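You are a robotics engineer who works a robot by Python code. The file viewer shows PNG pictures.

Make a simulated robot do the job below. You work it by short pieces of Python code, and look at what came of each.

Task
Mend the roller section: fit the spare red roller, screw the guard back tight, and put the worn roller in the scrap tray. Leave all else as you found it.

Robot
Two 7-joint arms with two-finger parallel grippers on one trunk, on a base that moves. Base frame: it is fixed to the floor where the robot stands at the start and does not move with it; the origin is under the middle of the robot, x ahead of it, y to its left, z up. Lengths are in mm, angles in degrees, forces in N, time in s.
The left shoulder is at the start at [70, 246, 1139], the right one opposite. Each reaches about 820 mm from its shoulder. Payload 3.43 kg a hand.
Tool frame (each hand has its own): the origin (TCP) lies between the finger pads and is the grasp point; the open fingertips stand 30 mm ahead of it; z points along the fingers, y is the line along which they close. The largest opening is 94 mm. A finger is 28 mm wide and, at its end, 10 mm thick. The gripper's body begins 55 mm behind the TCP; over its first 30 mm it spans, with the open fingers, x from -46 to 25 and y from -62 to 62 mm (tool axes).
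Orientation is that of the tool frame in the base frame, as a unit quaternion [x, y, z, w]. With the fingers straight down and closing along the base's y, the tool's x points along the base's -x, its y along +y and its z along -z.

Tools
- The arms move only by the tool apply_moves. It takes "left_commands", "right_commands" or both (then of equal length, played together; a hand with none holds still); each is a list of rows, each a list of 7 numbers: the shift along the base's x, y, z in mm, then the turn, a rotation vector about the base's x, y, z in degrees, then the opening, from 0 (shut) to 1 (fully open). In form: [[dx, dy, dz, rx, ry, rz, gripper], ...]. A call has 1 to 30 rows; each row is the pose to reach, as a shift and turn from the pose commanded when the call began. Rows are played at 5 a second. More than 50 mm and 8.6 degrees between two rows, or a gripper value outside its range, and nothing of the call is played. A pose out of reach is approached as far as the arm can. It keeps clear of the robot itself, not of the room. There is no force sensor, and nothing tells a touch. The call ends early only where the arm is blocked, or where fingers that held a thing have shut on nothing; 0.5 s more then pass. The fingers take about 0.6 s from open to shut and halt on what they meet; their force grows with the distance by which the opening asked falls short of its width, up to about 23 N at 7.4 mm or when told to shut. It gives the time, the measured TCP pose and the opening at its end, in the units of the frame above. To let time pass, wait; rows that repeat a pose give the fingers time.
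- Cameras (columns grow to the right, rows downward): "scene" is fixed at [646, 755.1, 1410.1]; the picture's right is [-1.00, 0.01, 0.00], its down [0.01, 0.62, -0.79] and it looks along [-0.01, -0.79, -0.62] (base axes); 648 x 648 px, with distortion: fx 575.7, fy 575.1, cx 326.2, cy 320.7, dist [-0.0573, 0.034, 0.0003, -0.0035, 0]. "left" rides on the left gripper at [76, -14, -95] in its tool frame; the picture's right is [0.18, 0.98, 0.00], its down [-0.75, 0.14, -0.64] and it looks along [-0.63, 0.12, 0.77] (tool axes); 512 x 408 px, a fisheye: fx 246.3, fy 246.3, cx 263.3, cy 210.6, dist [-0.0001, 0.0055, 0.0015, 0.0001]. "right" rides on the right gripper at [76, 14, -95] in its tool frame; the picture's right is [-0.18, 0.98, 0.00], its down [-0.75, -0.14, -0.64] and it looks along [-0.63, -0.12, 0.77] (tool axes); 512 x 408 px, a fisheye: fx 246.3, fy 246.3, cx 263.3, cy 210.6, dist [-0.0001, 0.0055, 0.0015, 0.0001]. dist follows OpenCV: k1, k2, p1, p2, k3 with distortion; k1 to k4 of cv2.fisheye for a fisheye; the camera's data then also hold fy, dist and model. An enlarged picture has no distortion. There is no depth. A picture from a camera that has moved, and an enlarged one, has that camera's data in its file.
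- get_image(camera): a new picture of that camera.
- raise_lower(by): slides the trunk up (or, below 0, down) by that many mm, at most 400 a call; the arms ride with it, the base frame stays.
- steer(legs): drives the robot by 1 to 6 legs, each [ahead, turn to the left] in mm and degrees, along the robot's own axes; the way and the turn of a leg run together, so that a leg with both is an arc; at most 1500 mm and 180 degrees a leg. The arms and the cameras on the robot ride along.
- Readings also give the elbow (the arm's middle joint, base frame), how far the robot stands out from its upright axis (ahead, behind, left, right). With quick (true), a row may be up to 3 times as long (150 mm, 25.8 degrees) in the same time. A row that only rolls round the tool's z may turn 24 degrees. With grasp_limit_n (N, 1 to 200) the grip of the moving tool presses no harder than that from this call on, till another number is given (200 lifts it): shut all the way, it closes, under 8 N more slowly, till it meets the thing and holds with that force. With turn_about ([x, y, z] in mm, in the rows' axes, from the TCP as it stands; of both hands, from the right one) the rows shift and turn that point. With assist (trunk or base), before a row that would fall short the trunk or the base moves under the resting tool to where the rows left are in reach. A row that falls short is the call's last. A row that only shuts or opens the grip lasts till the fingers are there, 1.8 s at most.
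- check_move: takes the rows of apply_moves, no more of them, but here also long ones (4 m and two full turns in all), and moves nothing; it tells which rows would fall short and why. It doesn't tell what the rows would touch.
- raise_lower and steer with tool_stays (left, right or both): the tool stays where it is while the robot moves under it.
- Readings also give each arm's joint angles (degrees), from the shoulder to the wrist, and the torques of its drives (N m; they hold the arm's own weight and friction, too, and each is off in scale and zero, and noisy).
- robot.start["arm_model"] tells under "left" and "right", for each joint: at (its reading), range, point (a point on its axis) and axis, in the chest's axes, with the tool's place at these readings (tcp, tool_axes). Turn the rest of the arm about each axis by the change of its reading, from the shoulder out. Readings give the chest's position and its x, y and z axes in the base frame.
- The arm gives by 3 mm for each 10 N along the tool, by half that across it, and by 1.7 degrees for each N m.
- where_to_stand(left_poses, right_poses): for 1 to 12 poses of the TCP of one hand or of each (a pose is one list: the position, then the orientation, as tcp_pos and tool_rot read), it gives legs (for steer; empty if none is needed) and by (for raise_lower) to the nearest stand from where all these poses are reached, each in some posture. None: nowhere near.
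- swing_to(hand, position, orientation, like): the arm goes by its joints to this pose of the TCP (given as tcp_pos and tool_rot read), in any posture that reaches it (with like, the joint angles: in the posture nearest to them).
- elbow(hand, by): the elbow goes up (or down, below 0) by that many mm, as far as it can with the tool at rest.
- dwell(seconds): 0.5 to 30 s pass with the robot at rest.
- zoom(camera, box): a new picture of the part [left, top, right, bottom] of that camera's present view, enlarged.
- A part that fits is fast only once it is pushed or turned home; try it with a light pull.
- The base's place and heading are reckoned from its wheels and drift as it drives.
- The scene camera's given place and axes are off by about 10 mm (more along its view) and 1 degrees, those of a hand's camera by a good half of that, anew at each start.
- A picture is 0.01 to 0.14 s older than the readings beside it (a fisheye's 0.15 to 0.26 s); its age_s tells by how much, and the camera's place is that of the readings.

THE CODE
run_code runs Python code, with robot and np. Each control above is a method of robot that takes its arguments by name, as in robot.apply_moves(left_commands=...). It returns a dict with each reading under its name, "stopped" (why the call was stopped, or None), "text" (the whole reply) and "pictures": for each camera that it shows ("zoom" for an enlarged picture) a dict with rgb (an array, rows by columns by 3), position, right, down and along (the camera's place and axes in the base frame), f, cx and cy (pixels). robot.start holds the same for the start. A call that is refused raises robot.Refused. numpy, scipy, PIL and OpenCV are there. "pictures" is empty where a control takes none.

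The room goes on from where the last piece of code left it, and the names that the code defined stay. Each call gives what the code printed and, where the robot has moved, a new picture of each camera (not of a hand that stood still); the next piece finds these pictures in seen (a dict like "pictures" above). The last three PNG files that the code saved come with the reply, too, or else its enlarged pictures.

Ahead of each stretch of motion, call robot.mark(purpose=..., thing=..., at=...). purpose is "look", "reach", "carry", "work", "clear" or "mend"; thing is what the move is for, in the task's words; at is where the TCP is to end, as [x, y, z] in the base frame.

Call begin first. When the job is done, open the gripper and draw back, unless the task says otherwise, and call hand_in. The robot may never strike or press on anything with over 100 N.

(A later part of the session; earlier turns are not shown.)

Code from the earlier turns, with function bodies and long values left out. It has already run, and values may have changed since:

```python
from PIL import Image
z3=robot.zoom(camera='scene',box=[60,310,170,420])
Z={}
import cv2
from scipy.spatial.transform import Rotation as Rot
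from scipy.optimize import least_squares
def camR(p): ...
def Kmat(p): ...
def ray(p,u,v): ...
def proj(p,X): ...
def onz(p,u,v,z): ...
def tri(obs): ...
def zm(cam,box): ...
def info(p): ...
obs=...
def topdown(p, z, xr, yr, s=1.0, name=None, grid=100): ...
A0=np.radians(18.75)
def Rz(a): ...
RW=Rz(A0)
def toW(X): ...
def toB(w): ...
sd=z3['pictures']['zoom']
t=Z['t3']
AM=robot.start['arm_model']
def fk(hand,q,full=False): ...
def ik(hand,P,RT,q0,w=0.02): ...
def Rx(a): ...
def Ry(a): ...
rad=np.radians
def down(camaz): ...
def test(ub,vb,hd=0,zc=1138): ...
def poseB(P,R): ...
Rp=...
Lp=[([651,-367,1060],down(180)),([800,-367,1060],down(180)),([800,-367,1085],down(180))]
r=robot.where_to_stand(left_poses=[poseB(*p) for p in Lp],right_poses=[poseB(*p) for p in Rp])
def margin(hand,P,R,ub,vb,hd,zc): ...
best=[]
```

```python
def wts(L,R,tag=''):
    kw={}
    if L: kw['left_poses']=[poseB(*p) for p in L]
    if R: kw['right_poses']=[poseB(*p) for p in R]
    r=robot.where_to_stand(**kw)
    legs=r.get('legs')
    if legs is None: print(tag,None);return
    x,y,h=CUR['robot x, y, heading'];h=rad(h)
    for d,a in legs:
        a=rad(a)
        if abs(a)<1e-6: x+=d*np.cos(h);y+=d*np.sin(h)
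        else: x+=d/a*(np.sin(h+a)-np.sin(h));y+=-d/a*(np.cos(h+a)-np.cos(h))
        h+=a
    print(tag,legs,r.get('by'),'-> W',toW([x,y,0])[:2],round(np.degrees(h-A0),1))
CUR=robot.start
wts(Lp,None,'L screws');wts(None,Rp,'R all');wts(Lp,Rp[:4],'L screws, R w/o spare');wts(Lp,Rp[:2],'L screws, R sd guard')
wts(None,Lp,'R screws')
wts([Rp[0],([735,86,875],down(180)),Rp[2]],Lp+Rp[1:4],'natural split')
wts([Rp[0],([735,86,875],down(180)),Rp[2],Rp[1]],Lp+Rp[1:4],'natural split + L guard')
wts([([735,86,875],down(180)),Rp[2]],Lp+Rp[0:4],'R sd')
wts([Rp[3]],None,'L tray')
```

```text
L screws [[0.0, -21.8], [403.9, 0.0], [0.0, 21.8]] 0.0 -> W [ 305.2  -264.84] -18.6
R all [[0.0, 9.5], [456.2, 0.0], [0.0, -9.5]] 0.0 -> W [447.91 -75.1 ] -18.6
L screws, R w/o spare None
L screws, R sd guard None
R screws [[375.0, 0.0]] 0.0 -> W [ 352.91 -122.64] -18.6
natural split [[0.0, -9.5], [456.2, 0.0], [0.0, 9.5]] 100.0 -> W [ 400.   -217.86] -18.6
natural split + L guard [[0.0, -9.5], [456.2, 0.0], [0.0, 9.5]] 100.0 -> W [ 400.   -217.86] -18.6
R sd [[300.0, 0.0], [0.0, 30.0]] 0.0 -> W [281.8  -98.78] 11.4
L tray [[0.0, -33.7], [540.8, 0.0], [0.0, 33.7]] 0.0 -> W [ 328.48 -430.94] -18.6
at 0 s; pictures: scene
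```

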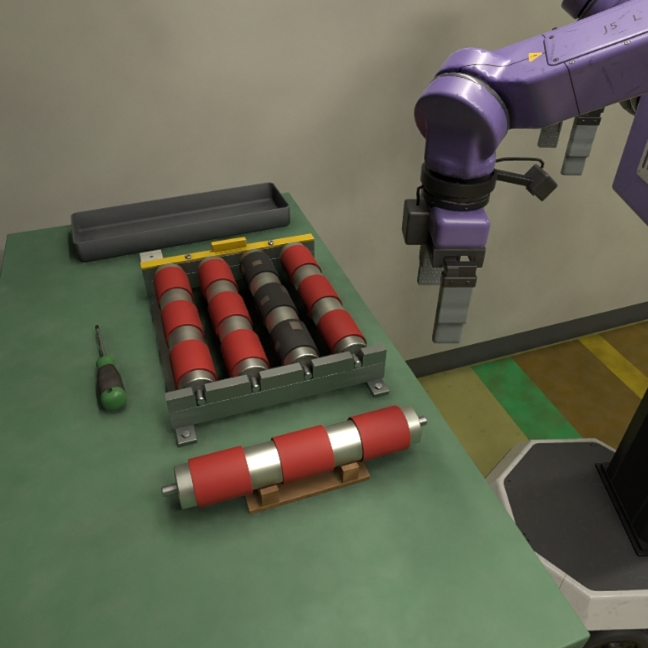

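```python
def margin(hand,P,R,ub,vb,hd,zc):
    Rb=Rz(rad(hd));w=Rb.T@(np.array(P)-190*R[:,2]-np.array([ub,vb,zc]))
    sg=1 if hand=='left' else -1
    d=w-np.array([70,246*sg,0]);L=np.linalg.norm(d)
    lat=np.degrees(np.arcsin(-sg*d[1]/L));ex=max(lat-24,0)
    return min(336-np.sqrt(L*L+291**2-2*L*291*np.cos(rad(ex))),618-L,L-252)
Lp=[([953,-176,856],down(95)),([725,-369,918],down(180)),([688,-205,885],down(90)),([735,86,875],down(180)),([935,-215,865],down(90)),([760,190,860],down(180))]
Rp=[([651,-367,1060],down(180)),([800,-367,1060],down(180)),([935,-215,865],Ry(rad(-10))@down(90)),([781,-589,865],down(0))]
print(Rp[2][1][:,2])
best=[]
for ub in range(300,421,10):
  for vb in range(-220,-99,10):
    for hd in range(-20,21,4):
      for zc in (1138,):
        m=[margin('right',*p,ub,vb,hd,zc) for p in Rp]+[margin('left',*p,ub,vb,hd,zc) for p in Lp]
        best.append((round(min(m)),ub,vb,hd,zc,np.round(m)))
best.sort(key=lambda b:-b[0])
for b in best[:16]: print(b)
wts(Lp,Rp,'all')
```

```text
[ 0.17  0.   -0.98]
(45, 340, -210, -4, 1138, array([ 45., 181.,  46., 165.,  45.,  70., 105.,  69.,  48., 128.]))
(45, 340, -170, -8, 1138, array([ 51., 175.,  45., 172.,  47.,  55., 117.,  49.,  47., 100.]))
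(42, 340, -220, -4, 1138, array([ 48., 183.,  42., 162.,  49.,  79.,  99.,  71.,  52., 132.]))
(42, 340, -200, -4, 1138, array([ 42., 179.,  50., 169.,  42.,  60., 112.,  68.,  43., 123.]))
(42, 340, -160, -8, 1138, array([ 49., 176.,  48., 168.,  43.,  45., 124.,  49.,  42.,  96.]))
(42, 350, -200, -8, 1138, array([ 49., 180.,  42., 175.,  68.,  86.,  89.,  43.,  70., 103.]))
(42, 350, -190, -8, 1138, array([ 46., 182.,  46., 178.,  65.,  76.,  96.,  42.,  65.,  99.]))
(41, 340, -180, -8, 1138, array([ 53., 174.,  41., 175.,  52.,  65., 110.,  50.,  52., 104.]))
(41, 350, -180, -8, 1138, array([ 44., 183.,  50., 181.,  61.,  66., 103.,  41.,  60.,  95.]))
(40, 350, -170, -8, 1138, array([ 42., 181.,  54., 181.,  56.,  56., 110.,  40.,  55.,  91.]))
(39, 350, -220, -4, 1138, array([ 39., 174.,  51., 153.,  58.,  81.,  91.,  62.,  61., 123.]))
(39, 350, -160, -8, 1138, array([ 40., 180.,  58., 177.,  52.,  46., 118.,  39.,  50.,  87.]))
(38, 340, -190, -4, 1138, array([ 39., 177.,  54., 172.,  38.,  50., 119.,  67.,  39., 120.]))
(38, 350, -210, -8, 1138, array([ 52., 178.,  38., 172.,  72.,  96.,  82.,  45.,  74., 108.]))
(38, 360, -220, -8, 1138, array([ 47., 181.,  42., 159.,  85., 107.,  68.,  38.,  87., 104.]))
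(37, 340, -190, -8, 1138, array([ 55., 172.,  37., 179.,  56.,  75., 102.,  51.,  56., 107.]))
all [[0.0, -18.4], [474.3, 0.0], [0.0, 33.4]] 0.0 -> W [ 376.43 -288.45] -3.6
at 0 s; pictures: scene
```

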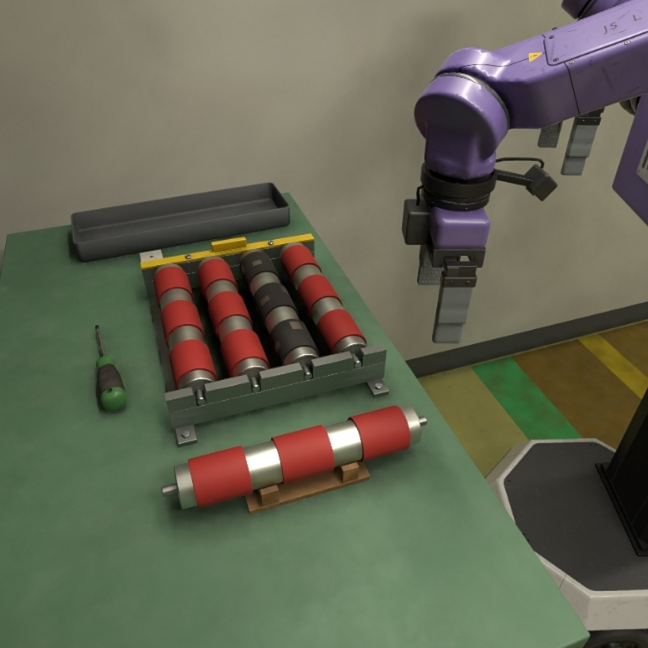

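```python
def cur_pose(hand,r=None):
    r=r or CUR
    return np.array(r[hand+'_tcp_pos'],float),Rot.from_quat(r[hand+'_tool_rot']).as_matrix()
def vcheck(hand,seq,ub,vb,hd,dz=0):
    P0,R0_=cur_pose(hand);Rb=Rz(rad(hd));rows=[]
    for P,R in seq:
        p=Rb.T@(np.array(P)-np.array([ub,vb,dz]));r=Rb.T@R
        rows.append([float(x) for x in list(p-P0)+list(np.degrees(Rot.from_matrix(r@R0_.T).as_rotvec()))+[1]])
    r=robot.check_move(**{hand+'_commands':rows});print(hand,r['text']);return r
st=(345,-180,-8)
r=vcheck('left',[([953,-176,1000],down(95)),([953,-176,856],down(95)),([953,-176,1000],down(95)),([725,-369,1000],down(180)),([725,-369,918],down(180)),([725,-369,1000],down(180)),([760,190,1000],down(180)),([760,190,860],down(180)),([760,190,1000],down(180)),([688,-205,1000],down(90)),([688,-205,885],down(90)),([688,-205,970],down(90)),([935,-215,970],down(90)),([935,-215,865],down(90)),([935,-215,970],down(90)),([735,86,970],down(180)),([735,86,875],down(180))],*st)
print(r.keys())
r=vcheck('right',[([651,-367,1060],down(150))]+[([651,-367,1060],down(a)) for a in range(120,-151,-30)],*st)
r=vcheck('right',[([800,-367,1060],down(150))]+[([800,-367,1060],down(a)) for a in range(120,-151,-30)],*st)
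```

```text
left left hand would fall short: row 10, 11, 12 (row 10: the arm would meet the other arm; short by 16.0 mm and 4.0 degrees; another posture of the arm reaches the last pose; with assist the robot looks for a place from which the rows are in reach)
dict_keys(['stopped', 'text', 'left hand would fall short', 'pictures'])
right right hand would fall short: row 7, 8, 9, 10, 11 (row 7: joint 7 at its end (1 is at the shoulder); short by 0.0 mm and 121.0 degrees; another posture of the arm reaches the last pose; with assist the robot looks for a place from which the rows are in reach)
right right hand would fall short: row 7, 8, 9, 10, 11 (row 7: joint 7 at its end (1 is at the shoulder); short by 1.0 mm and 138.0 degrees; another posture of the arm reaches the last pose; with assist the robot looks for a place from which the rows are in reach)
at 0 s; pictures: scene
```

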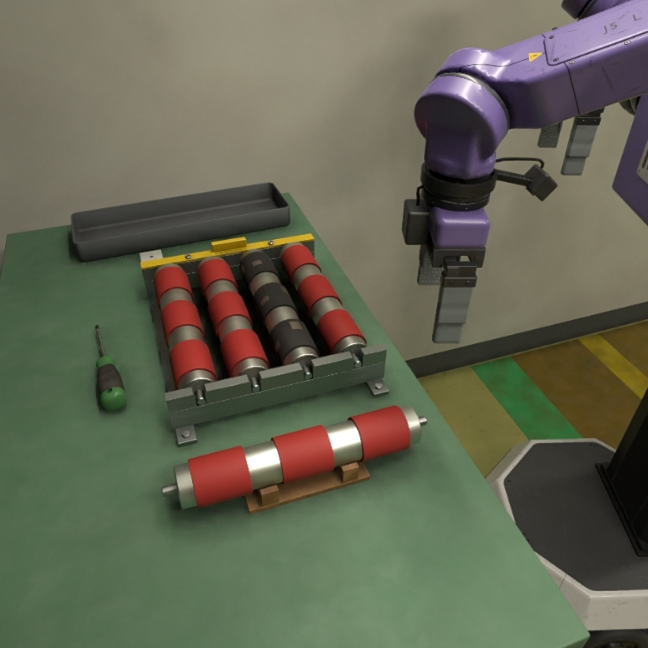

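```python
def unwrap_rv(rv,prev):
    a=np.linalg.norm(rv)
    if a<1e-6:
        n=np.linalg.norm(prev); return rv if n<180 else prev/n*360
    c=[rv/a*(a+360*k) for k in (-2,-1,0,1)]
    return min(c,key=lambda x:np.linalg.norm(x-prev))
def vcheck(hand,seq,ub,vb,hd,dz=0):
    P0,R0_=cur_pose(hand);Rb=Rz(rad(hd));rows=[];prev=np.zeros(3)
    for P,R in seq:
        p=Rb.T@(np.array(P)-np.array([ub,vb,dz]));r=Rb.T@R
        prev=unwrap_rv(np.degrees(Rot.from_matrix(r@R0_.T).as_rotvec()),prev)
        rows.append([float(x) for x in list(p-P0)+list(prev)+[1]])
    r=robot.check_move(**{hand+'_commands':rows});print(hand,r['text']);return r
for u in (651,800):
    r=vcheck('right',[([u,-367,1075],down(150))]+[([u,-367,1075],down(a)) for a in range(120,-241,-30)],*st)
def sim(hand,seq,ub,vb,hd,zc=1138,q=None,n=12):
    Rb=Rz(rad(hd));c=np.array([ub,vb,zc])
    q=np.array(AM[hand]['at'] if q is None else q);P0,R0_=fk(hand,q)
    for nm,P,R in seq:
        P=Rb.T@(np.array(P)-c);R=Rb.T@R
        rv=Rot.from_matrix(R@R0_.T).as_rotvec();worst=0;m6=999
        for s in np.linspace(1/n,1,n):
            q,e=ik(hand,P0+s*(P-P0),Rot.from_rotvec(rv*s).as_matrix()@R0_,q);worst=max(worst,e);m6=min(m6,abs(q[5]))
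        P0,R0_=P,R;pts=fk(hand,q,True)[2]
        print(hand,nm,np.round(q),'err',round(worst,1),'min|j6|',round(m6),'turn',round(np.degrees(np.linalg.norm(rv))),'elbow',np.round(Rb@pts[3]+c),'wrist',np.round(Rb@pts[5]+c))
    return q
def frame(z,x):
    z=np.array(z,float);z/=np.linalg.norm(z);x=np.array(x,float);x-=z*(x@z);x/=np.linalg.norm(x);return np.c_[x,np.cross(z,x),z]
for az,tilt in [(-20,0),(-10,20),(10,20),(-30,25),(-60,30)]:
    zl=[np.cos(rad(az))*np.cos(rad(tilt)),np.sin(rad(az))*np.cos(rad(tilt)),-np.sin(rad(tilt))]
    RL=frame(zl,[0,0,1]);PL=np.array([830,-200,1030]);print(az,tilt)
    sim('left',[('sd',[953,-176,856],down(95)),('up',[940,-176,920],down(95)),('hand',PL,RL)],*st)
    RR=frame(-RL[:,0],-RL[:,1])
    sim('right',[('hand',PL+17*RL[:,2]+58*RL[:,0],RR)],*st);print(RR[:,0])
```

```text
Traceback (most recent call last):
  File "code15", line 16, in <module>
    r=vcheck('right',[([u,-367,1075],down(150))]+[([u,-367,1075],down(a)) for a in range(120,-241,-30)],*st)
  File "code15", line 14, in vcheck
    r=robot.check_move(**{hand+'_commands':rows});print(hand,r['text']);return r
Refused: -412.114591520829 is not a number from -400 to 400
at 0 s; pictures: none, as the robot has not moved
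```

```python
for u in (651,800):
    r=vcheck('right',[([u,-367,1075],down(150))]+[([u,-367,1075],down(a)) for a in range(120,-211,-30)],*st)
def sim(hand,seq,ub,vb,hd,zc=1138,q=None,n=12):
    Rb=Rz(rad(hd));c=np.array([ub,vb,zc])
    q=np.array(AM[hand]['at'] if q is None else q);P0,R0_=fk(hand,q)
    for nm,P,R in seq:
        P=Rb.T@(np.array(P)-c);R=Rb.T@R
        rv=Rot.from_matrix(R@R0_.T).as_rotvec();worst=0;m6=999
        for s in np.linspace(1/n,1,n):
            q,e=ik(hand,P0+s*(P-P0),Rot.from_rotvec(rv*s).as_matrix()@R0_,q);worst=max(worst,e);m6=min(m6,abs(q[5]))
        P0,R0_=P,R;pts=fk(hand,q,True)[2]
        print(hand,nm,np.round(q),'err',round(worst,1),'min|j6|',round(m6),'turn',round(np.degrees(np.linalg.norm(rv))),'elbow',np.round(Rb@pts[3]+c),'wrist',np.round(Rb@pts[5]+c))
    return q
def frame(z,x):
    z=np.array(z,float);z/=np.linalg.norm(z);x=np.array(x,float);x-=z*(x@z);x/=np.linalg.norm(x);return np.c_[x,np.cross(z,x),z]
for az,tilt in [(-20,0),(-10,20),(10,20),(-30,25),(-60,30)]:
    zl=[np.cos(rad(az))*np.cos(rad(tilt)),np.sin(rad(az))*np.cos(rad(tilt)),-np.sin(rad(tilt))]
    RL=frame(zl,[0,0,1]);PL=np.array([830,-200,1030]);print(az,tilt)
    sim('left',[('sd',[953,-176,856],down(95)),('up',[940,-176,920],down(95)),('hand',PL,RL)],*st)
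    RR=frame(-RL[:,0],-RL[:,1])
    sim('right',[('hand',PL+17*RL[:,2]+58*RL[:,0],RR)],*st);print(RR[:,0])
```

```text
right right hand would fall short: row 12, 13 (row 12: joint 6, 7 at its end (1 is at the shoulder); short by 2.0 mm and 13.0 degrees; another posture of the arm reaches the last pose; with assist the robot looks for a place from which the rows are in reach)
right right hand would fall short: row 13 (row 13: joint 5, 7 at its end (1 is at the shoulder); short by 2.0 mm and 24.0 degrees; another posture of the arm reaches the last pose; with assist the robot looks for a place from which the rows are in reach)
-20 0
left sd [107.   5.  39.  64. -28. -69. -20.] err 0.0 min|j6| 67 turn 77 elbow [ 731.   21. 1202.] wrist [ 953. -176. 1046.]
left up [116.   8.  41.  71. -25. -73. -17.] err 0.0 min|j6| 69 turn 0 elbow [ 718.   36. 1246.] wrist [ 940. -176. 1110.]
left hand [ 151.  -23.   29.  135. -126.  -96.   28.] err 0.0 min|j6| 57 turn 135 elbow [ 577.  -92. 1355.] wrist [ 651. -135. 1030.]
right hand [139.  -6.  48.  73. 127.  89. -55.] err 0.0 min|j6| 84 turn 102 elbow [ 589. -413. 1340.] wrist [ 846. -206. 1278.]
[0.34 0.94 0.  ]
-10 20
left sd [107.   5.  39.  64. -28. -69. -20.] err 0.0 min|j6| 67 turn 77 elbow [ 731.   21. 1202.] wrist [ 953. -176. 1046.]
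left up [116.   8.  41.  71. -25. -73. -17.] err 0.0 min|j6| 69 turn 0 elbow [ 718.   36. 1246.] wrist [ 940. -176. 1110.]
left hand [ 155.   -7.   39.  133. -116.  -69.   -6.] err 0.0 min|j6| 60 turn 120 elbow [ 582.  -18. 1386.] wrist [ 654. -169. 1095.]
right hand [122. -14.  42.  43. 122. 123. -91.] err 0.0 min|j6| 88 turn 94 elbow [ 635. -378. 1268.] wrist [ 929. -217. 1257.]
[0.17 0.98 0.  ]
10 20
left sd [107.   5.  39.  64. -28. -69. -20.] err 0.0 min|j6| 67 turn 77 elbow [ 731.   21. 1202.] wrist [ 953. -176. 1046.]
left up [116.   8.  41.  71. -25. -73. -17.] err 0.0 min|j6| 69 turn 0 elbow [ 718.   36. 1246.] wrist [ 940. -176. 1110.]
left hand [155. -17.  43. 123. -84. -76.  -9.] err 0.0 min|j6| 71 turn 106 elbow [ 565.  -69. 1375.] wrist [ 654. -231. 1095.]
right hand [ 119.  -22.   39.   33.  113.  135. -118.] err 0.0 min|j6| 88 turn 74 elbow [ 635. -344. 1246.] wrist [ 929. -182. 1257.]
[-0.17  0.98 -0.  ]
-30 25
left sd [107.   5.  39.  64. -28. -69. -20.] err 0.0 min|j6| 67 turn 77 elbow [ 731.   21. 1202.] wrist [ 953. -176. 1046.]
left up [116.   8.  41.  71. -25. -73. -17.] err 0.0 min|j6| 69 turn 0 elbow [ 718.   36. 1246.] wrist [ 940. -176. 1110.]
left hand [ 149.   16.   35.  137. -146.  -55.  -25.] err 0.0 min|j6| 52 turn 134 elbow [ 624.   95. 1367.] wrist [ 681. -114. 1110.]
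right hand [123.  -8.  42.  50. 132. 115. -70.] err 0.0 min|j6| 88 turn 114 elbow [ 635. -410. 1276.] wrist [ 934. -260. 1248.]
[ 0.5   0.87 -0.  ]
-60 30
left sd [107.   5.  39.  64. -28. -69. -20.] err 0.0 min|j6| 67 turn 77 elbow [ 731.   21. 1202.] wrist [ 953. -176. 1046.]
left up [116.   8.  41.  71. -25. -73. -17.] err 0.0 min|j6| 69 turn 0 elbow [ 718.   36. 1246.] wrist [ 940. -176. 1110.]
left hand [ 139.   42.   36.  130. -164.  -13.  -73.] err 0.0 min|j6| 13 turn 158 elbow [ 638.  211. 1294.] wrist [ 748.  -57. 1125.]
right hand [131.   5.  41.  72. 151.  89. -35.] err 0.0 min|j6| 88 turn 143 elbow [ 610. -472. 1312.] wrist [ 899. -320. 1236.]
[0.87 0.5  0.  ]
at 0 s; pictures: scene
```

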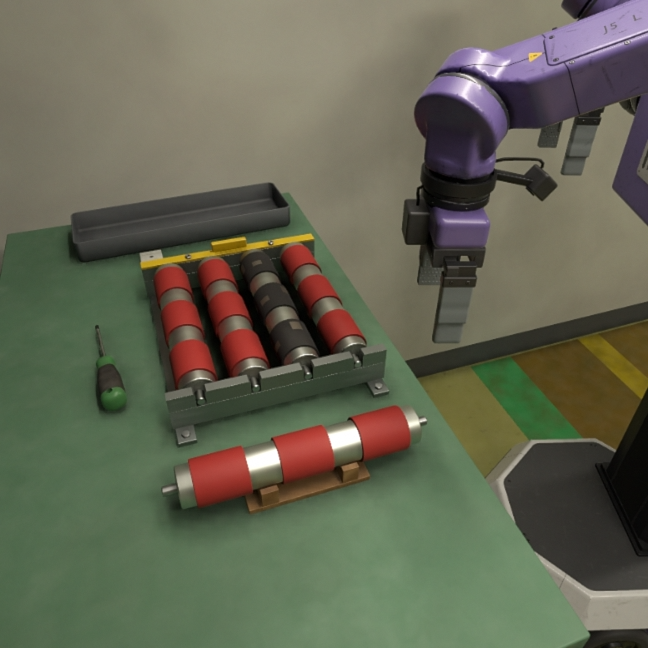

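```python
def endpose(legs):
    x=y=h=0
    for d,a in legs:
        a=rad(a);x+=d/a*(np.sin(h+a)-np.sin(h));y+=-d/a*(np.cos(h+a)-np.cos(h));h+=a
    return np.array([x,y])
tg=toB([345,-182,0])[:2]
s=least_squares(lambda p:endpose([[p[0],-p[1]],[p[0],p[1]+10.75]])-tg,[196,23]).x
legs=[[round(float(s[0]),1),round(float(-s[1]),1)],[round(float(s[0]),1),round(float(s[1]+10.75),1)]];print(legs)
at=Rz(rad(10.75))@np.array(CUR['left_tcp_pos'])+np.r_[tg,0]
robot.mark(purpose='reach',thing='screwdriver and roller section',at=[float(round(a)) for a in at])
CUR=robot.steer(legs=legs);print(CUR['text'])
```

```text
[[197.4, -23.5], [197.4, 34.2]]
t: 3.7
left_tcp_pos: [833.9, 289.8, 1055.2]
left_tool_rot: [-0.094, 0.996, 0.0, 0.0]
left_gripper_width: 94.1
left_joint angles: [153.4, 20.7, 14.9, 96.5, -7.0, -75.0, 39.1]
left_joint torques: [14.53, -3.06, 4.44, -6.43, -0.07, 0.1, -0.22]
left_elbow: [520.2, 313.4, 1373.7]
right_tcp_pos: [666.5, -50.0, 1105.4]
right_tool_rot: [-0.095, 0.995, 0.001, 0.0]
right_gripper_width: 94.1
right_joint angles: [152.5, 28.6, 67.2, 126.4, 116.6, 86.7, -127.3]
right_joint torques: [8.4, 1.05, 3.82, -6.0, 0.01, 0.0, 0.02]
right_elbow: [638.4, -378.5, 1369.4]
trunk travel left (down, up): [-719.0, 121.0]
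robot x, y, heading: [370.6, -62.7, 10.7]
stands out: [579.0, 272.0, 411.0, 430.0]
chest position: [374.3, -61.0, 1139.0]
chest axes: [[0.9819, 0.1895, -0.0006], [-0.1895, 0.9819, -0.0004], [0.0006, 0.0005, 1.0]]
at 4 s; pictures: scene, right, left
```

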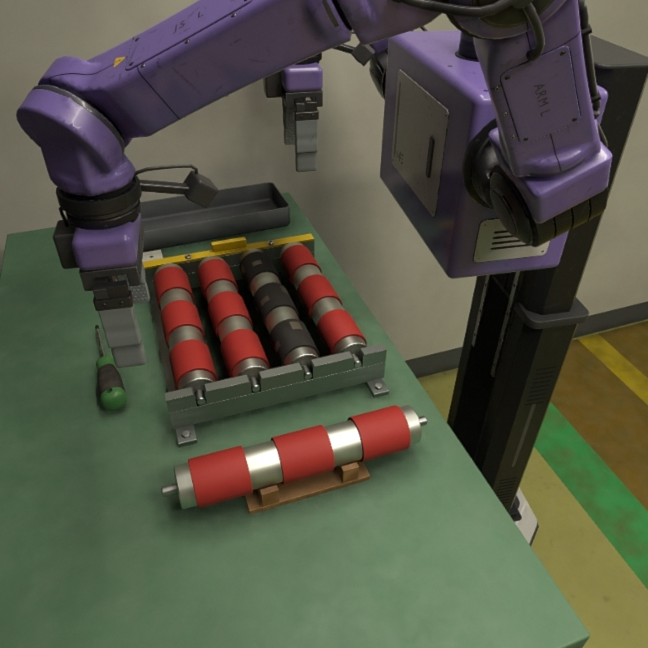

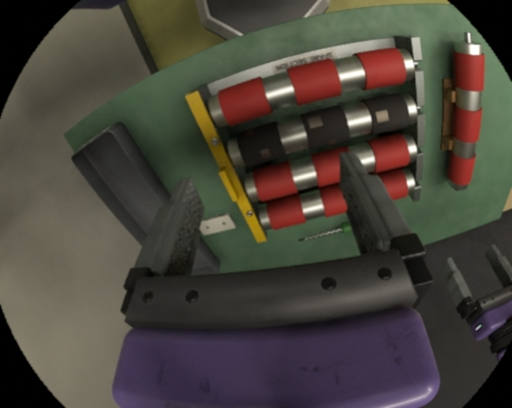

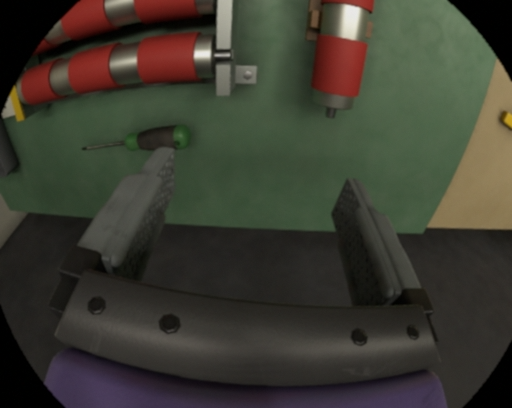

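```python
V1=dict(seen)
Z['R1a']=zm('right',[190,185,270,265]);Z['R1b']=zm('right',[175,85,255,165]);Z['L1a']=zm('left',[75,80,195,200])
print(toW(CUR['chest position']))
```

```text
[ 334.83 -178.08 1139.  ]
at 4 s; pictures: 043_zoom.png, 044_zoom.png, 045_zoom.png
```

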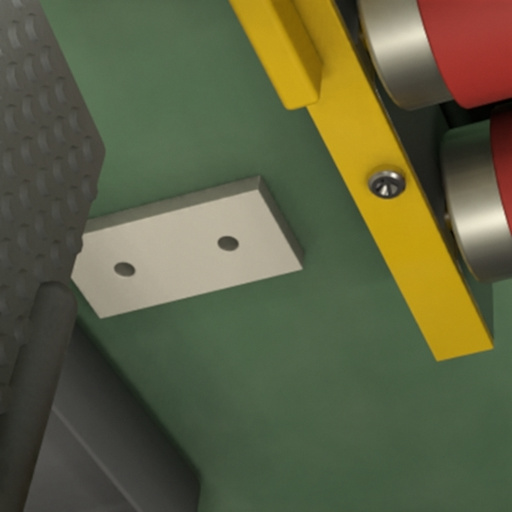

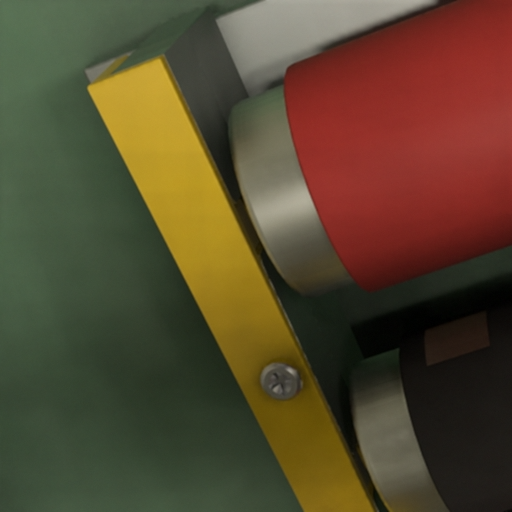

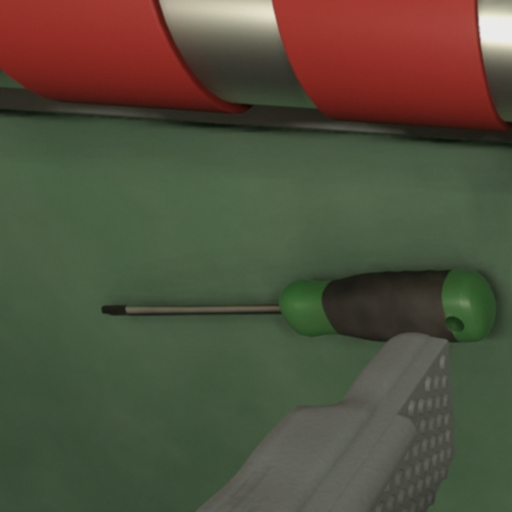

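```python
def Tcam(p):
    T=np.eye(4);U,_,Vt=np.linalg.svd(camR(p).T);T[:3,:3]=U@Vt;T[:3,3]=p['position'];return T
def Tpose(P,R):
    T=np.eye(4);T[:3,:3]=R;T[:3,3]=P;return T
def vec(T): return np.r_[T[:3,3],np.degrees(Rot.from_matrix(T[:3,:3]).as_rotvec())]
inv=np.linalg.inv
for pics,r in ((robot.start['pictures'],robot.start),(V1,CUR)):
    print('cam-cam',vec(inv(Tcam(pics['left']))@Tcam(pics['right'])))
    print('tcp-tcp',vec(inv(Tpose(*cur_pose('left',r)))@Tpose(*cur_pose('right',r))))
    for h in('left','right'): print(h,vec(inv(Tpose(*cur_pose(h,r)))@Tcam(pics[h])))
g=robot.get_image(camera='right');print(g['text']);print(g['pictures']['right']['position'],V1['right']['position'],Z['R1a']['position'],CUR['pictures'].keys())
print(CUR['left_tool_rot'])
```

```text
cam-cam [-228.27 -180.31 -215.3     0.07  -13.64   16.34]
tcp-tcp [ 230.1  -303.4   -51.16   -0.      0.11   -0.11]
left [ 76.31 -15.6  -94.95 -33.23 -27.5   75.91]
right [ 75.78  12.45 -93.1  -28.97 -34.87  96.19]
cam-cam [-228.02 -179.97 -215.5    -0.01  -13.45   16.55]
tcp-tcp [ 228.02 -302.48  -50.2    -0.11   -0.01   -0.12]
left [ 76.77 -14.49 -93.7  -33.2  -27.59  75.77]
right [ 77.6   12.8  -93.59 -29.03 -34.82  96.17]
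taken
[ 587.9  -52.3 1199. ] [ 587.9  -52.3 1199. ] [ 587.9  -52.3 1199. ] dict_keys([])
[-0.094, 0.996, 0.0, 0.0]
at 4 s; pictures: none, as the robot has not moved
```

```python
TWB=np.eye(4);TWB[:3,:3]=RW.T
def Tv(v): return Tpose(v[:3],Rot.from_rotvec(rad(v[3:])).as_matrix())
CORR={'scene':np.zeros(6),'left':np.zeros(6),'right':np.zeros(6)}
def cal(p,cam,extra=None):
    # picture dict with the corrected camera, in work axes
    T=TWB@Tcam(p)@Tv(CORR[cam])
    if extra is not None: T=T@Tv(extra)
    q=dict(p);q['position']=T[:3,3];q['right'],q['down'],q['along']=T[:3,:3].T;q['cam']=cam;q['raw']=p;return q
LM={'g_no':[572,-379,884],'g_ni':[572,-360,884],'g_fo':[874,-379,884],'g_fi':[874,-360,884],
    'r_no':[574.4,-33,885],'r_ni':[574.4,-47.3,885],'r_fo':[876,-33,886],'r_fi':[876,-47.2,886],
    'b_n':[590,-17.5,834],'b_f':[861.7,-17.7,836],'s_n':[651,-367,888],'s_f':[799,-367,888]}
print(tri([(cal(Z['a'],'scene'),174,255),(cal(Z['R1a'],'right'),124,269)]))
print(tri([(cal(Z['a'],'scene'),469,250),(cal(Z['R1a'],'right'),387,185)]))
print(tri([(cal(Z['c'],'scene'),168,299),(cal(Z['R1b'],'right'),280,382)]))
pr=cal(Z['R1a'],'right')
zb=tri([(cal(Z['a'],'scene'),174,255),(pr,124,269)])[0][2]
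for uv in [(124,269),(228,243),(303,268),(258,188),(101,318)]: print(onz(pr,*uv,zb))
```

```text
(array([ 851.83, -470.02,  829.4 ]), [10.0, 10.0])
(array([ 793.49, -347.92,  892.02]), [8.31, 8.31])
(array([ 651.21, -344.63,  896.17]), [5.56, 5.56])
[ 840.37 -461.59  829.4 ]
[ 840.69 -423.16  829.4 ]
[ 859.47 -403.87  829.4 ]
[ 821.54 -403.84  829.4 ]
[ 859.17 -480.05  829.4 ]
at 4 s; pictures: none, as the robot has not moved
```

```python
SIZE={'scene':(648,648),'left':(512,408),'right':(512,408)}
def zoom_at(cam,p,X,half_mm=None,mag=6):
    u,v=proj(p,X);W,H=SIZE[cam];h=W/mag/2
    if half_mm: h=max(h,p['f']*half_mm/np.linalg.norm(np.array(X)-p['position'])*1.3)
    if not(0<=u<W and 0<=v<H): return None
    h=min(h,H/2)
    u=np.clip(u,h,W-h);v=np.clip(v,h,H-h)
    return cal(zm(cam,[u-h,v-h,u+h,v+h]),cam)
def virt(p,X,ppm,n,up=None):
    d=np.array(X,float)-p['position'];L=np.linalg.norm(d);a=d/L
    dn=np.array(p['down']) if up is None else -np.array(up,float)
    dn=dn-a*(dn@a);dn/=np.linalg.norm(dn);rt=np.cross(dn,a)
    q={'position':p['position'],'right':rt,'down':dn,'along':a,'f':ppm*L,'cx':n/2,'cy':n/2,'src':p}
    uu,vv=np.meshgrid(np.arange(n),np.arange(n))
    P=p['position']+L*a+np.outer((uu.ravel()-n/2)/ppm,rt)+np.outer((vv.ravel()-n/2)/ppm,dn)
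    uv=proj(p,P).astype(np.float32)
    q['rgb']=cv2.remap(np.ascontiguousarray(p['rgb']),uv[:,0].reshape(n,n),uv[:,1].reshape(n,n),cv2.INTER_CUBIC);return q
def full(cam): return cal(robot.get_image(camera=cam)['pictures'][cam],cam)
TILES={}
def tiles(tag,cam,names,ppm=5,n=200,cols=4,shift=(0,0,0),mark=False):
    p=full(cam);T=[]
    for nm in names:
        X=np.array(LM[nm],float)+shift;z=zoom_at(cam,p,X,n/2/ppm)
        if z is not None: T.append((nm,virt(z,X,ppm,n)))
    rows=-(-len(T)//cols);im=np.zeros((rows*n,cols*n,3),np.uint8)
    for i,(nm,q) in enumerate(T):
        t=q['rgb'].copy();cv2.putText(t,nm,(3,12),0,0.45,(0,255,255),1);t[0]=255;t[:,0]=255
        if mark:
            for a,b in((-14,-8),(8,14)): t[n//2,n//2+a:n//2+b+1]=(255,0,255);t[n//2+a:n//2+b+1,n//2]=(255,0,255)
        im[i//cols*n:i//cols*n+n,i%cols*n:i%cols*n+n]=t
    Image.fromarray(im).save(tag+'.png');TILES[tag]=dict(cam=cam,p=p,T=T,n=n,cols=cols)
LM.update({'h_1':[841,-423-15,829],'h_2':[841,-461-15,829],'k_fi':[860,-404-15,829],'k_fo':[860,-480-15,829],'k_ni':[822,-404-15,829],'k_no':[822,-480-15,829]})
tiles('S1','scene',['g_no','g_ni','g_fo','g_fi','r_no','r_ni','r_fo','r_fi','b_n','b_f','s_n','s_f'])
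tiles('R1','right',list(LM),shift=(0,15,0))
tiles('L1','left',['g_fo','g_fi','r_fo','r_fi','b_f','h_1','h_2','k_fi'])
```

```text
at 4 s; pictures: S1.png, R1.png, L1.png
```

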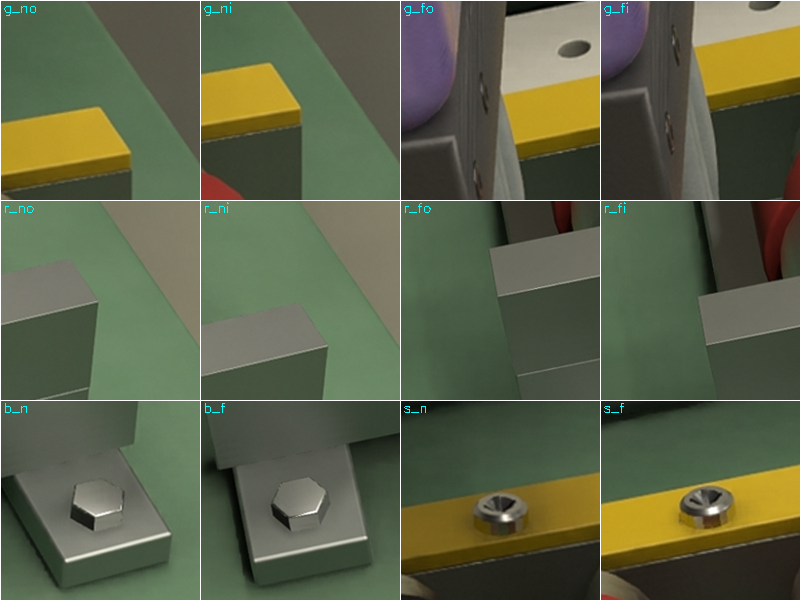

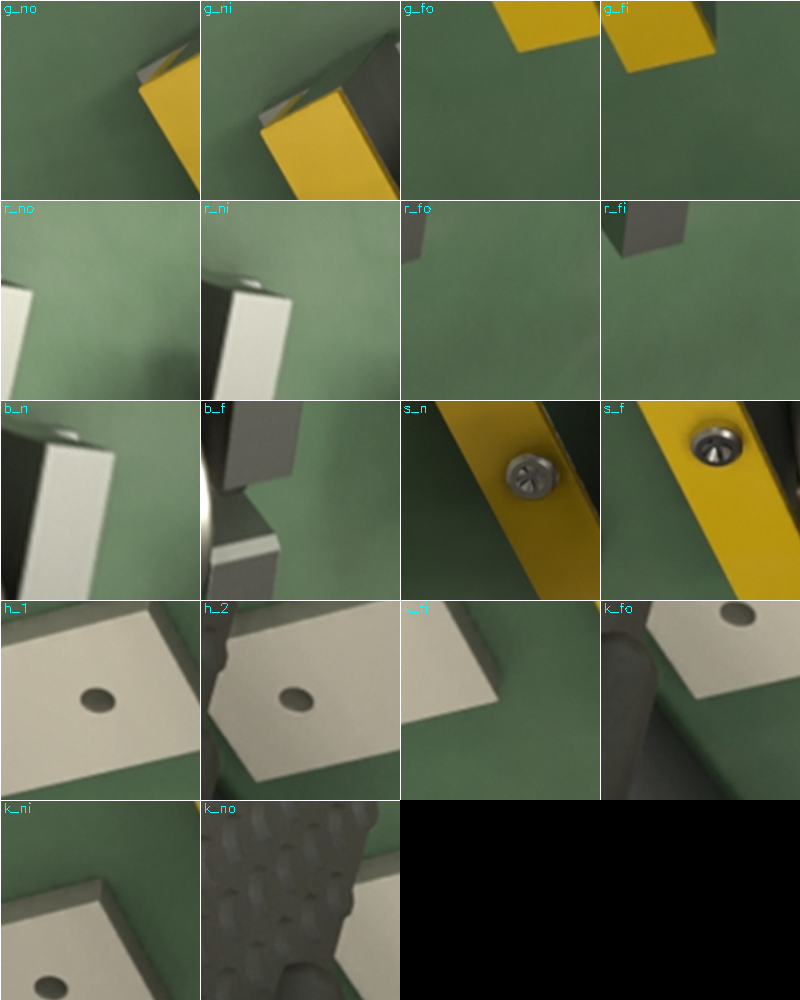

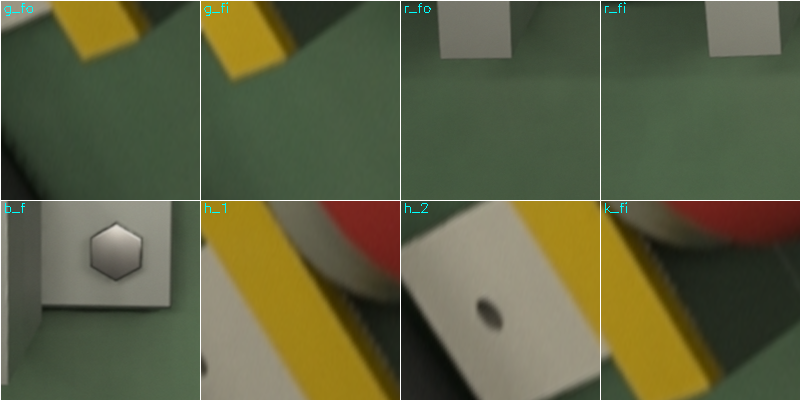

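```python
OBS=[];VIEWS={}
def addobs(view,cam,p,name,u,v,sig=0.3):
    # p: calibrated picture or tile
    src=p.get('src',p);o,d=ray(p,u,v);dc=camR(src)@d
    VIEWS.setdefault(view,dict(cam=cam,T=TWB@Tcam(src['raw'])))
    OBS[:]=[x for x in OBS if not(x[0]==view and x[1]==name)];OBS.append((view,name,dc,sig))
def picks(tag,d,view=None,sig=0.3):
    t=TILES[tag];n=t['n']
    for nm,(x,y) in d.items():
        i=int(y//n)*t['cols']+int(x//n);addobs(view or ('S' if t['cam']=='scene' else tag),t['cam'],t['T'][i][1],nm,x%n,y%n,sig)
picks('S1',dict(g_no=(100,107),g_ni=(301,109),r_no=(97,302),r_ni=(301,303),r_fo=(498,296),r_fi=(698,296),b_n=(98,497),b_f=(300,496),s_n=(501,506),s_f=(707,498)),sig=0.4)
za=cal(Z['a'],'scene')
for nm,uv in dict(g_fo=(85,301),g_fi=(94,348),h_2=(174,255.5),k_fo=(79,229),k_no=(250,201)).items(): addobs('S','scene',za,nm,*uv,0.45)
picks('R1',dict(g_no=(138,90),g_ni=(338,90),g_fo=(519,53),g_fi=(716,52),r_no=(32,291),r_ni=(234,291),r_fo=(683,243),r_fi=(622,258),s_n=(529,477),s_f=(717,450),h_1=(98,700),h_2=(296,699),k_fi=(498,700),k_fo=(697,699),k_ni=(99,901)),sig=0.4)
picks('L1',dict(g_fo=(83,61),g_fi=(286,60),r_fo=(511,58),r_fi=(710,57),b_f=(116,252),h_2=(489,315)),sig=0.4)
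SAMEZ=[['g_no','g_ni','g_fo','g_fi'],['r_no','r_ni','r_fo','r_fi'],['b_n','b_f'],['s_n','s_f'],['h_1','h_2','k_fi','k_fo','k_ni','k_no']]
EXTRA=[]
def BA(verbose=True):
    names=sorted({o[1] for o in OBS});vs=[v for v in VIEWS if VIEWS[v]['cam']!='scene'];cams=['scene','left','right']
    x0=np.r_[np.concatenate([CORR[c] for c in cams]),np.concatenate([LM[n] for n in names]),np.zeros(6*len(vs))]
    def un(x):
        C={c:x[6*i:6*i+6] for i,c in enumerate(cams)};P={n:x[18+3*i:21+3*i] for i,n in enumerate(names)}
        k=18+3*len(names);E={v:x[k+6*i:k+6*i+6] for i,v in enumerate(vs)};return C,P,E
    def f(x,rep=False):
        C,P,E=un(x);r=[];Ts={v:inv(V['T']@Tv(C[V['cam']])@(Tv(E[v]) if v in E else np.eye(4))) for v,V in VIEWS.items()};errs=[]
        for v,n,d,s in OBS:
            c=Ts[v][:3,:3]@P[n]+Ts[v][:3,3];e=c-d*(c@d);r.append(e/s);errs.append((round(float(np.linalg.norm(e)),2),v,n))
        if rep: return errs
        r.append(C['scene']/[15,15,25,1.2,1.2,1.2])
        for c in cams[1:]: r.append(C[c]/[4,4,6,0.6,0.6,0.6])
        for v in vs: r.append(E[v]/[0.3,0.3,0.3,0.07,0.07,0.07])
        for g in SAMEZ:
            z=np.array([P[n][2] for n in g if n in P]);r.append((z-z.mean())/0.1)
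        for ex in EXTRA: r.append(np.atleast_1d(ex(C,P)))
        return np.concatenate(r)
    s=least_squares(f,x0,loss='soft_l1',f_scale=2);C,P,E=un(s.x)
    sd_=np.sqrt(np.diag(inv(s.jac.T@s.jac)));Cs,Ps,_=un(sd_)
    CORR.update(C);LM.update(P)
    for v in vs: VIEWS[v]['E']=E[v]
    e=sorted(f(s.x,True),reverse=True)
    print('rms',np.sqrt(np.mean([a[0]**2 for a in e])),e[:5])
    for c in cams: print(c,C[c],'+-',Cs[c])
    if verbose:
        for n in names: print(n,P[n],'+-',Ps[n])
BA()
```

```text
rms 0.1030641655582687 [(0.23, 'S', 'h_2'), (0.2, 'S', 's_n'), (0.16, 'S', 's_f'), (0.16, 'R1', 'g_fi'), (0.15, 'S', 'r_ni')]
scene [-5.45 -0.88 12.79 -0.22  0.72 -0.34] +- [ 5.8   7.14 11.18  0.37  0.31  0.26]
left [-0.37 -2.5   8.16 -0.03  0.27 -0.12] +- [3.45 3.47 6.01 0.4  0.41 0.37]
right [  0.63   2.17 -10.11  -0.47   0.22   0.18] +- [3.8  3.33 5.86 0.2  0.38 0.36]
b_f [853.88 -13.18 839.03] +- [5.5  4.05 7.65]
b_n [588.74 -11.95 839.03] +- [4.43 4.11 7.65]
g_fi [ 867.02 -336.92  889.69] +- [5.82 5.34 7.17]
g_fo [ 867.11 -355.41  889.7 ] +- [5.85 5.6  7.18]
g_ni [ 572.8  -335.45  889.7 ] +- [4.86 5.08 7.18]
g_no [ 572.82 -354.49  889.7 ] +- [4.91 5.35 7.18]
h_1 [ 847.42 -425.05  831.61] +- [5.92 6.63 8.18]
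h_2 [ 847.03 -464.27  831.61] +- [5.98 7.23 8.18]
k_fi [ 867.08 -405.68  831.61] +- [6.08 6.37 8.18]
k_fo [ 866.56 -483.51  831.61] +- [6.2  7.59 8.18]
k_ni [ 828.16 -405.43  831.61] +- [5.71 6.3  8.18]
k_no [ 827.69 -483.32  831.61] +- [5.85 7.62 8.18]
r_fi [868.56 -42.08 887.86] +- [5.6  3.74 6.98]
r_fo [868.68 -28.43 887.87] +- [5.61 3.8  6.98]
r_ni [573.57 -40.66 887.86] +- [4.41 3.75 6.98]
r_no [574.1  -27.04 887.87] +- [4.41 3.83 6.98]
s_f [ 790.75 -343.38  893.5 ] +- [5.18 5.29 7.12]
s_n [ 648.96 -343.04  893.48] +- [4.67 5.17 7.13]
at 4 s; pictures: none, as the robot has not moved
```

```python
from scipy.spatial.transform import Slerp
HE_LOG={'left':[],'right':[]}
for pics,r in ((robot.start['pictures'],robot.start),(V1,CUR)):
    for h in HE_LOG: HE_LOG[h].append(vec(inv(Tpose(*cur_pose(h,r)))@Tcam(pics[h])))
HE={}
for h,sy in(('left',-1),('right',1)):
    a=np.arctan2(0.1846,0.9828);e=rad(50)
    al=np.array([-np.cos(a)*np.cos(e),-sy*np.sin(a)*np.cos(e),np.sin(e)]);rt=np.array([-sy*np.sin(a),np.cos(a),0])
    HE[h]=Tpose([76.2,sy*14.2,-94.7],np.c_[rt,np.cross(al,rt),al]);print(vec(HE[h]),np.mean(HE_LOG[h],0))
def meas(hand,log=False):
    p=robot.get_image(camera=hand)['pictures'][hand]
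    if log: HE_LOG[hand].append(vec(inv(Tpose(*cur_pose(hand)))@Tcam(p)))
    T=TWB@Tcam(p)@inv(HE[hand]);return T[:3,3],T[:3,:3]
CMD={h:list(meas(h))+[1.0] for h in HE}
def azof(R): return np.degrees(np.arctan2(R[1,0],R[0,0]))
def rvd(R): return np.degrees(Rot.from_matrix(R).as_rotvec())
def dense(hand,wps,blend=25):
    # waypoints (P,R,g), None keeps the last value; corners are rounded over `blend` mm
    W=[tuple(CMD[hand])]
    for w in wps:
        W.append((W[-1][0] if w[0] is None else np.array(w[0],float),W[-1][1] if w[1] is None else w[1],W[-1][2] if w[2] is None else w[2]))
    n=len(W)-1;s=np.linspace(0,n,60*n+1);Pw=np.array([w[0] for w in W])
    P=np.array([np.interp(s,range(n+1),Pw[:,i]) for i in range(3)]).T
    for k in range(1,n):
        a,b=Pw[k-1]-Pw[k],Pw[k+1]-Pw[k];la,lb=np.linalg.norm(a),np.linalg.norm(b)
        if min(la,lb)<1e-3 or blend<=0: continue
        fa,fb=min(blend/la,.5),min(blend/lb,.5);m=(s>k-fa)&(s<k+fb)
        t=np.where(s[m]<k,.5*(1-(k-s[m])/fa),.5+.5*(s[m]-k)/fb)[:,None]
        P[m]=Pw[k]+(1-t)**2*a*fa+t**2*b*fb
    R=Slerp(range(n+1),Rot.from_matrix([w[1] for w in W]))(s);G=np.interp(s,range(n+1),[w[2] for w in W])
    return s,P,R,G
def plan(left=None,right=None,v=46,w=8.2,blend=25,n=None,vend=None):
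    D={};N=1
    for h,wp in(('left',left),('right',right)):
        if not wp: continue
        s,P,R,G=dense(h,wp,blend);dl=np.linalg.norm(np.diff(P,axis=0),axis=1);da=np.degrees((R[1:]*R[:-1].inv()).magnitude())
        togo=np.cumsum(dl[::-1])[::-1];gone=np.cumsum(dl)
        vv=np.minimum(v,np.minimum((vend or 12)+0.7*togo,14+0.9*gone))
        c=np.r_[0,np.cumsum(np.maximum(np.maximum(dl/vv,da/w),np.abs(np.diff(G))/0.35)+1e-7)];D[h]=(s,P,R,G,c);N=max(N,int(np.ceil(c[-1]-1e-3)))
    N=max(N,n or 0);out={}
    for h,(s,P,R,G,c) in D.items():
        ss=np.clip(np.interp(np.linspace(0,c[-1],N+1)[1:],c,s),0,s[-1]);Rr=Slerp(s,R)(ss).as_matrix()
        out[h]=[(np.array([np.interp(x,s,P[:,i]) for i in range(3)]),Rr[k],float(np.interp(x,s,G))) for k,x in enumerate(ss)]
    return out
def torows(h,seq):
    P0,R0_,_=CMD[h];prev=np.zeros(3);rows=[]
    for P,R,g in seq:
        prev=unwrap_rv(RW@rvd(R@R0_.T),prev);rows.append([round(float(x),3) for x in list(RW@(P-P0))+list(prev)]+[round(float(np.clip(g,0,1)),4)])
    return rows
def check(pl):
    N=len(next(iter(pl.values())));idx=sorted(set(np.linspace(0,N-1,min(N,30)).round().astype(int)))
    r=robot.check_move(**{h+'_commands':torows(h,[s[i] for i in idx]) for h,s in pl.items()});print(N,'rows:',r['text']);return r
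def status(hands=('left','right')):
    for h in hands:
        P,R=meas(h,True)
        print(h,'at',P,'az %.1f'%azof(R),'err',P-CMD[h][0],rvd(R@CMD[h][1].T),'w',CUR[h+'_gripper_width'],'\n   q',CUR[h+'_joint angles'],'tq',CUR[h+'_joint torques'],'elbow',np.round(toW(CUR[h+'_elbow'])))
    print('t',CUR['t'],'chest z',CUR['chest position'][2],'stopped',CUR['stopped'])
def play(pl,quiet=False,**kw):
    global CUR
    N=len(next(iter(pl.values())));k=-(-N//30);cuts=np.linspace(0,N,k+1).round().astype(int)
    for a,b in zip(cuts[:-1],cuts[1:]):
        CUR=robot.apply_moves(**{h+'_commands':torows(h,s[a:b]) for h,s in pl.items()},**kw)
        for h,s in pl.items(): CMD[h]=list(s[b-1])
        extra=[l for l in CUR['text'].split('\n') if not l.startswith(('t:','left_','right_','trunk travel','robot x','stands out','chest '))]
        if CUR['stopped'] or extra:
            print('NOTE',CUR['stopped'],extra)
            if CUR['stopped'] or 'short' in CUR['text']: status(list(pl));return False
    if not quiet: status(list(pl))
    return True
def mark(purpose,thing,P): robot.mark(purpose=purpose,thing=thing,at=[float(round(a,1)) for a in toB(P)])
sdS=cal(sd,'scene');sdL=cal(Z['L1a'],'left')
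print('tip',tri([(sdS,215,88),(sdL,102,310)]),'collar',onz(sdL,279,308,838),'end',onz(sdL,494,306,838))
for h in CMD: print(h,CMD[h][0],azof(CMD[h][1]))
```

```text
[ 76.2  -14.2  -94.7  -33.3  -27.62  75.9 ] [ 76.54 -15.05 -94.33 -33.21 -27.54  75.84]
[ 76.2   14.2  -94.7  -29.01 -34.96  96.06] [ 76.69  12.63 -93.34 -29.   -34.85  96.18]
tip (array([ 952.45, -288.94,  830.1 ]), [0.35, 0.35]) collar [ 942.8  -193.74  838.  ] end [936.17 -88.   838.  ]
left [ 882.06    6.19 1054.09] 172.15644290926986
right [ 613.38 -262.62 1104.16] 172.1048070105576
at 4 s; pictures: none, as the robot has not moved
```

```python
pl=plan(left=[([942,-170,935],down(95),0.6)],right=[([690,-370,1105],down(85),0.8)])
r=check(pl)
if 'short' not in r['text']:
    mark('reach','screwdriver',[942,-170,935]);play(pl)
```

```text
11 rows: every row is in reach
NOTE None ["left joints allow a turn about the tool's z of: [170.0, -210.0]", "right joints allow a turn about the tool's z of: [240.0, -110.0]"]
left at [ 941.57 -169.06  933.93] az 94.9 err [-0.43  0.94 -1.07] [ 0.04  0.04 -0.05] w 56.1 
   q [116.5, 7.2, 40.3, 67.0, -21.6, -76.5, -19.0] tq [19.56, 0.48, 5.25, -5.01, -0.2, 0.24, -0.17] elbow [ 706.   36. 1250.]
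right at [ 689.96 -371.93 1104.75] az 84.9 err [-0.04 -1.93 -0.25] [ 0.24  0.16 -0.11] w 74.1 
   q [153.7, 40.1, 51.1, 120.3, 105.9, 93.9, -62.0] tq [11.25, -1.22, 5.08, -4.97, -0.03, 0.01, -0.04] elbow [ 468. -617. 1345.]
t 7.0 chest z 1137.7 stopped None
at 7 s; pictures: scene, right, left
```

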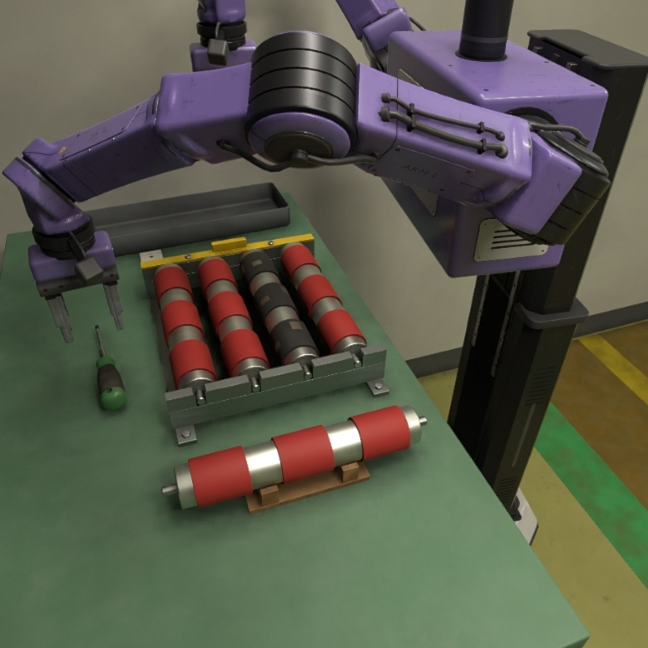

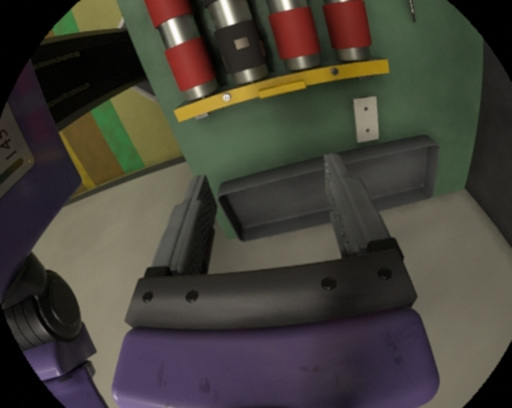

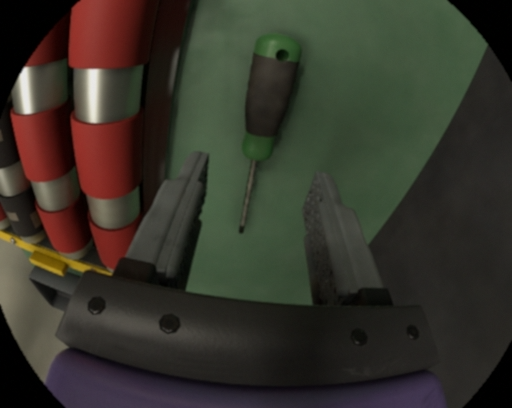

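```python
V2=dict(seen)
LM['tip']=np.array([952.4,-289,830.])
tiles('R2','right',['g_no','g_ni','g_fo','g_fi','s_n','s_f','h_1','h_2','k_fi','k_fo','k_ni','k_no','tip'])
tiles('L2','left',['s_n','tip'])
pL=full('left');Z['L2a']=cal(zm('left',[160,25,380,245]),'left');Image.fromarray(Z['L2a']['rgb']).resize((1024,1024),Image.BICUBIC).save('L2a.png')
```

```text
at 7 s; pictures: R2.png, L2.png, L2a.png
```

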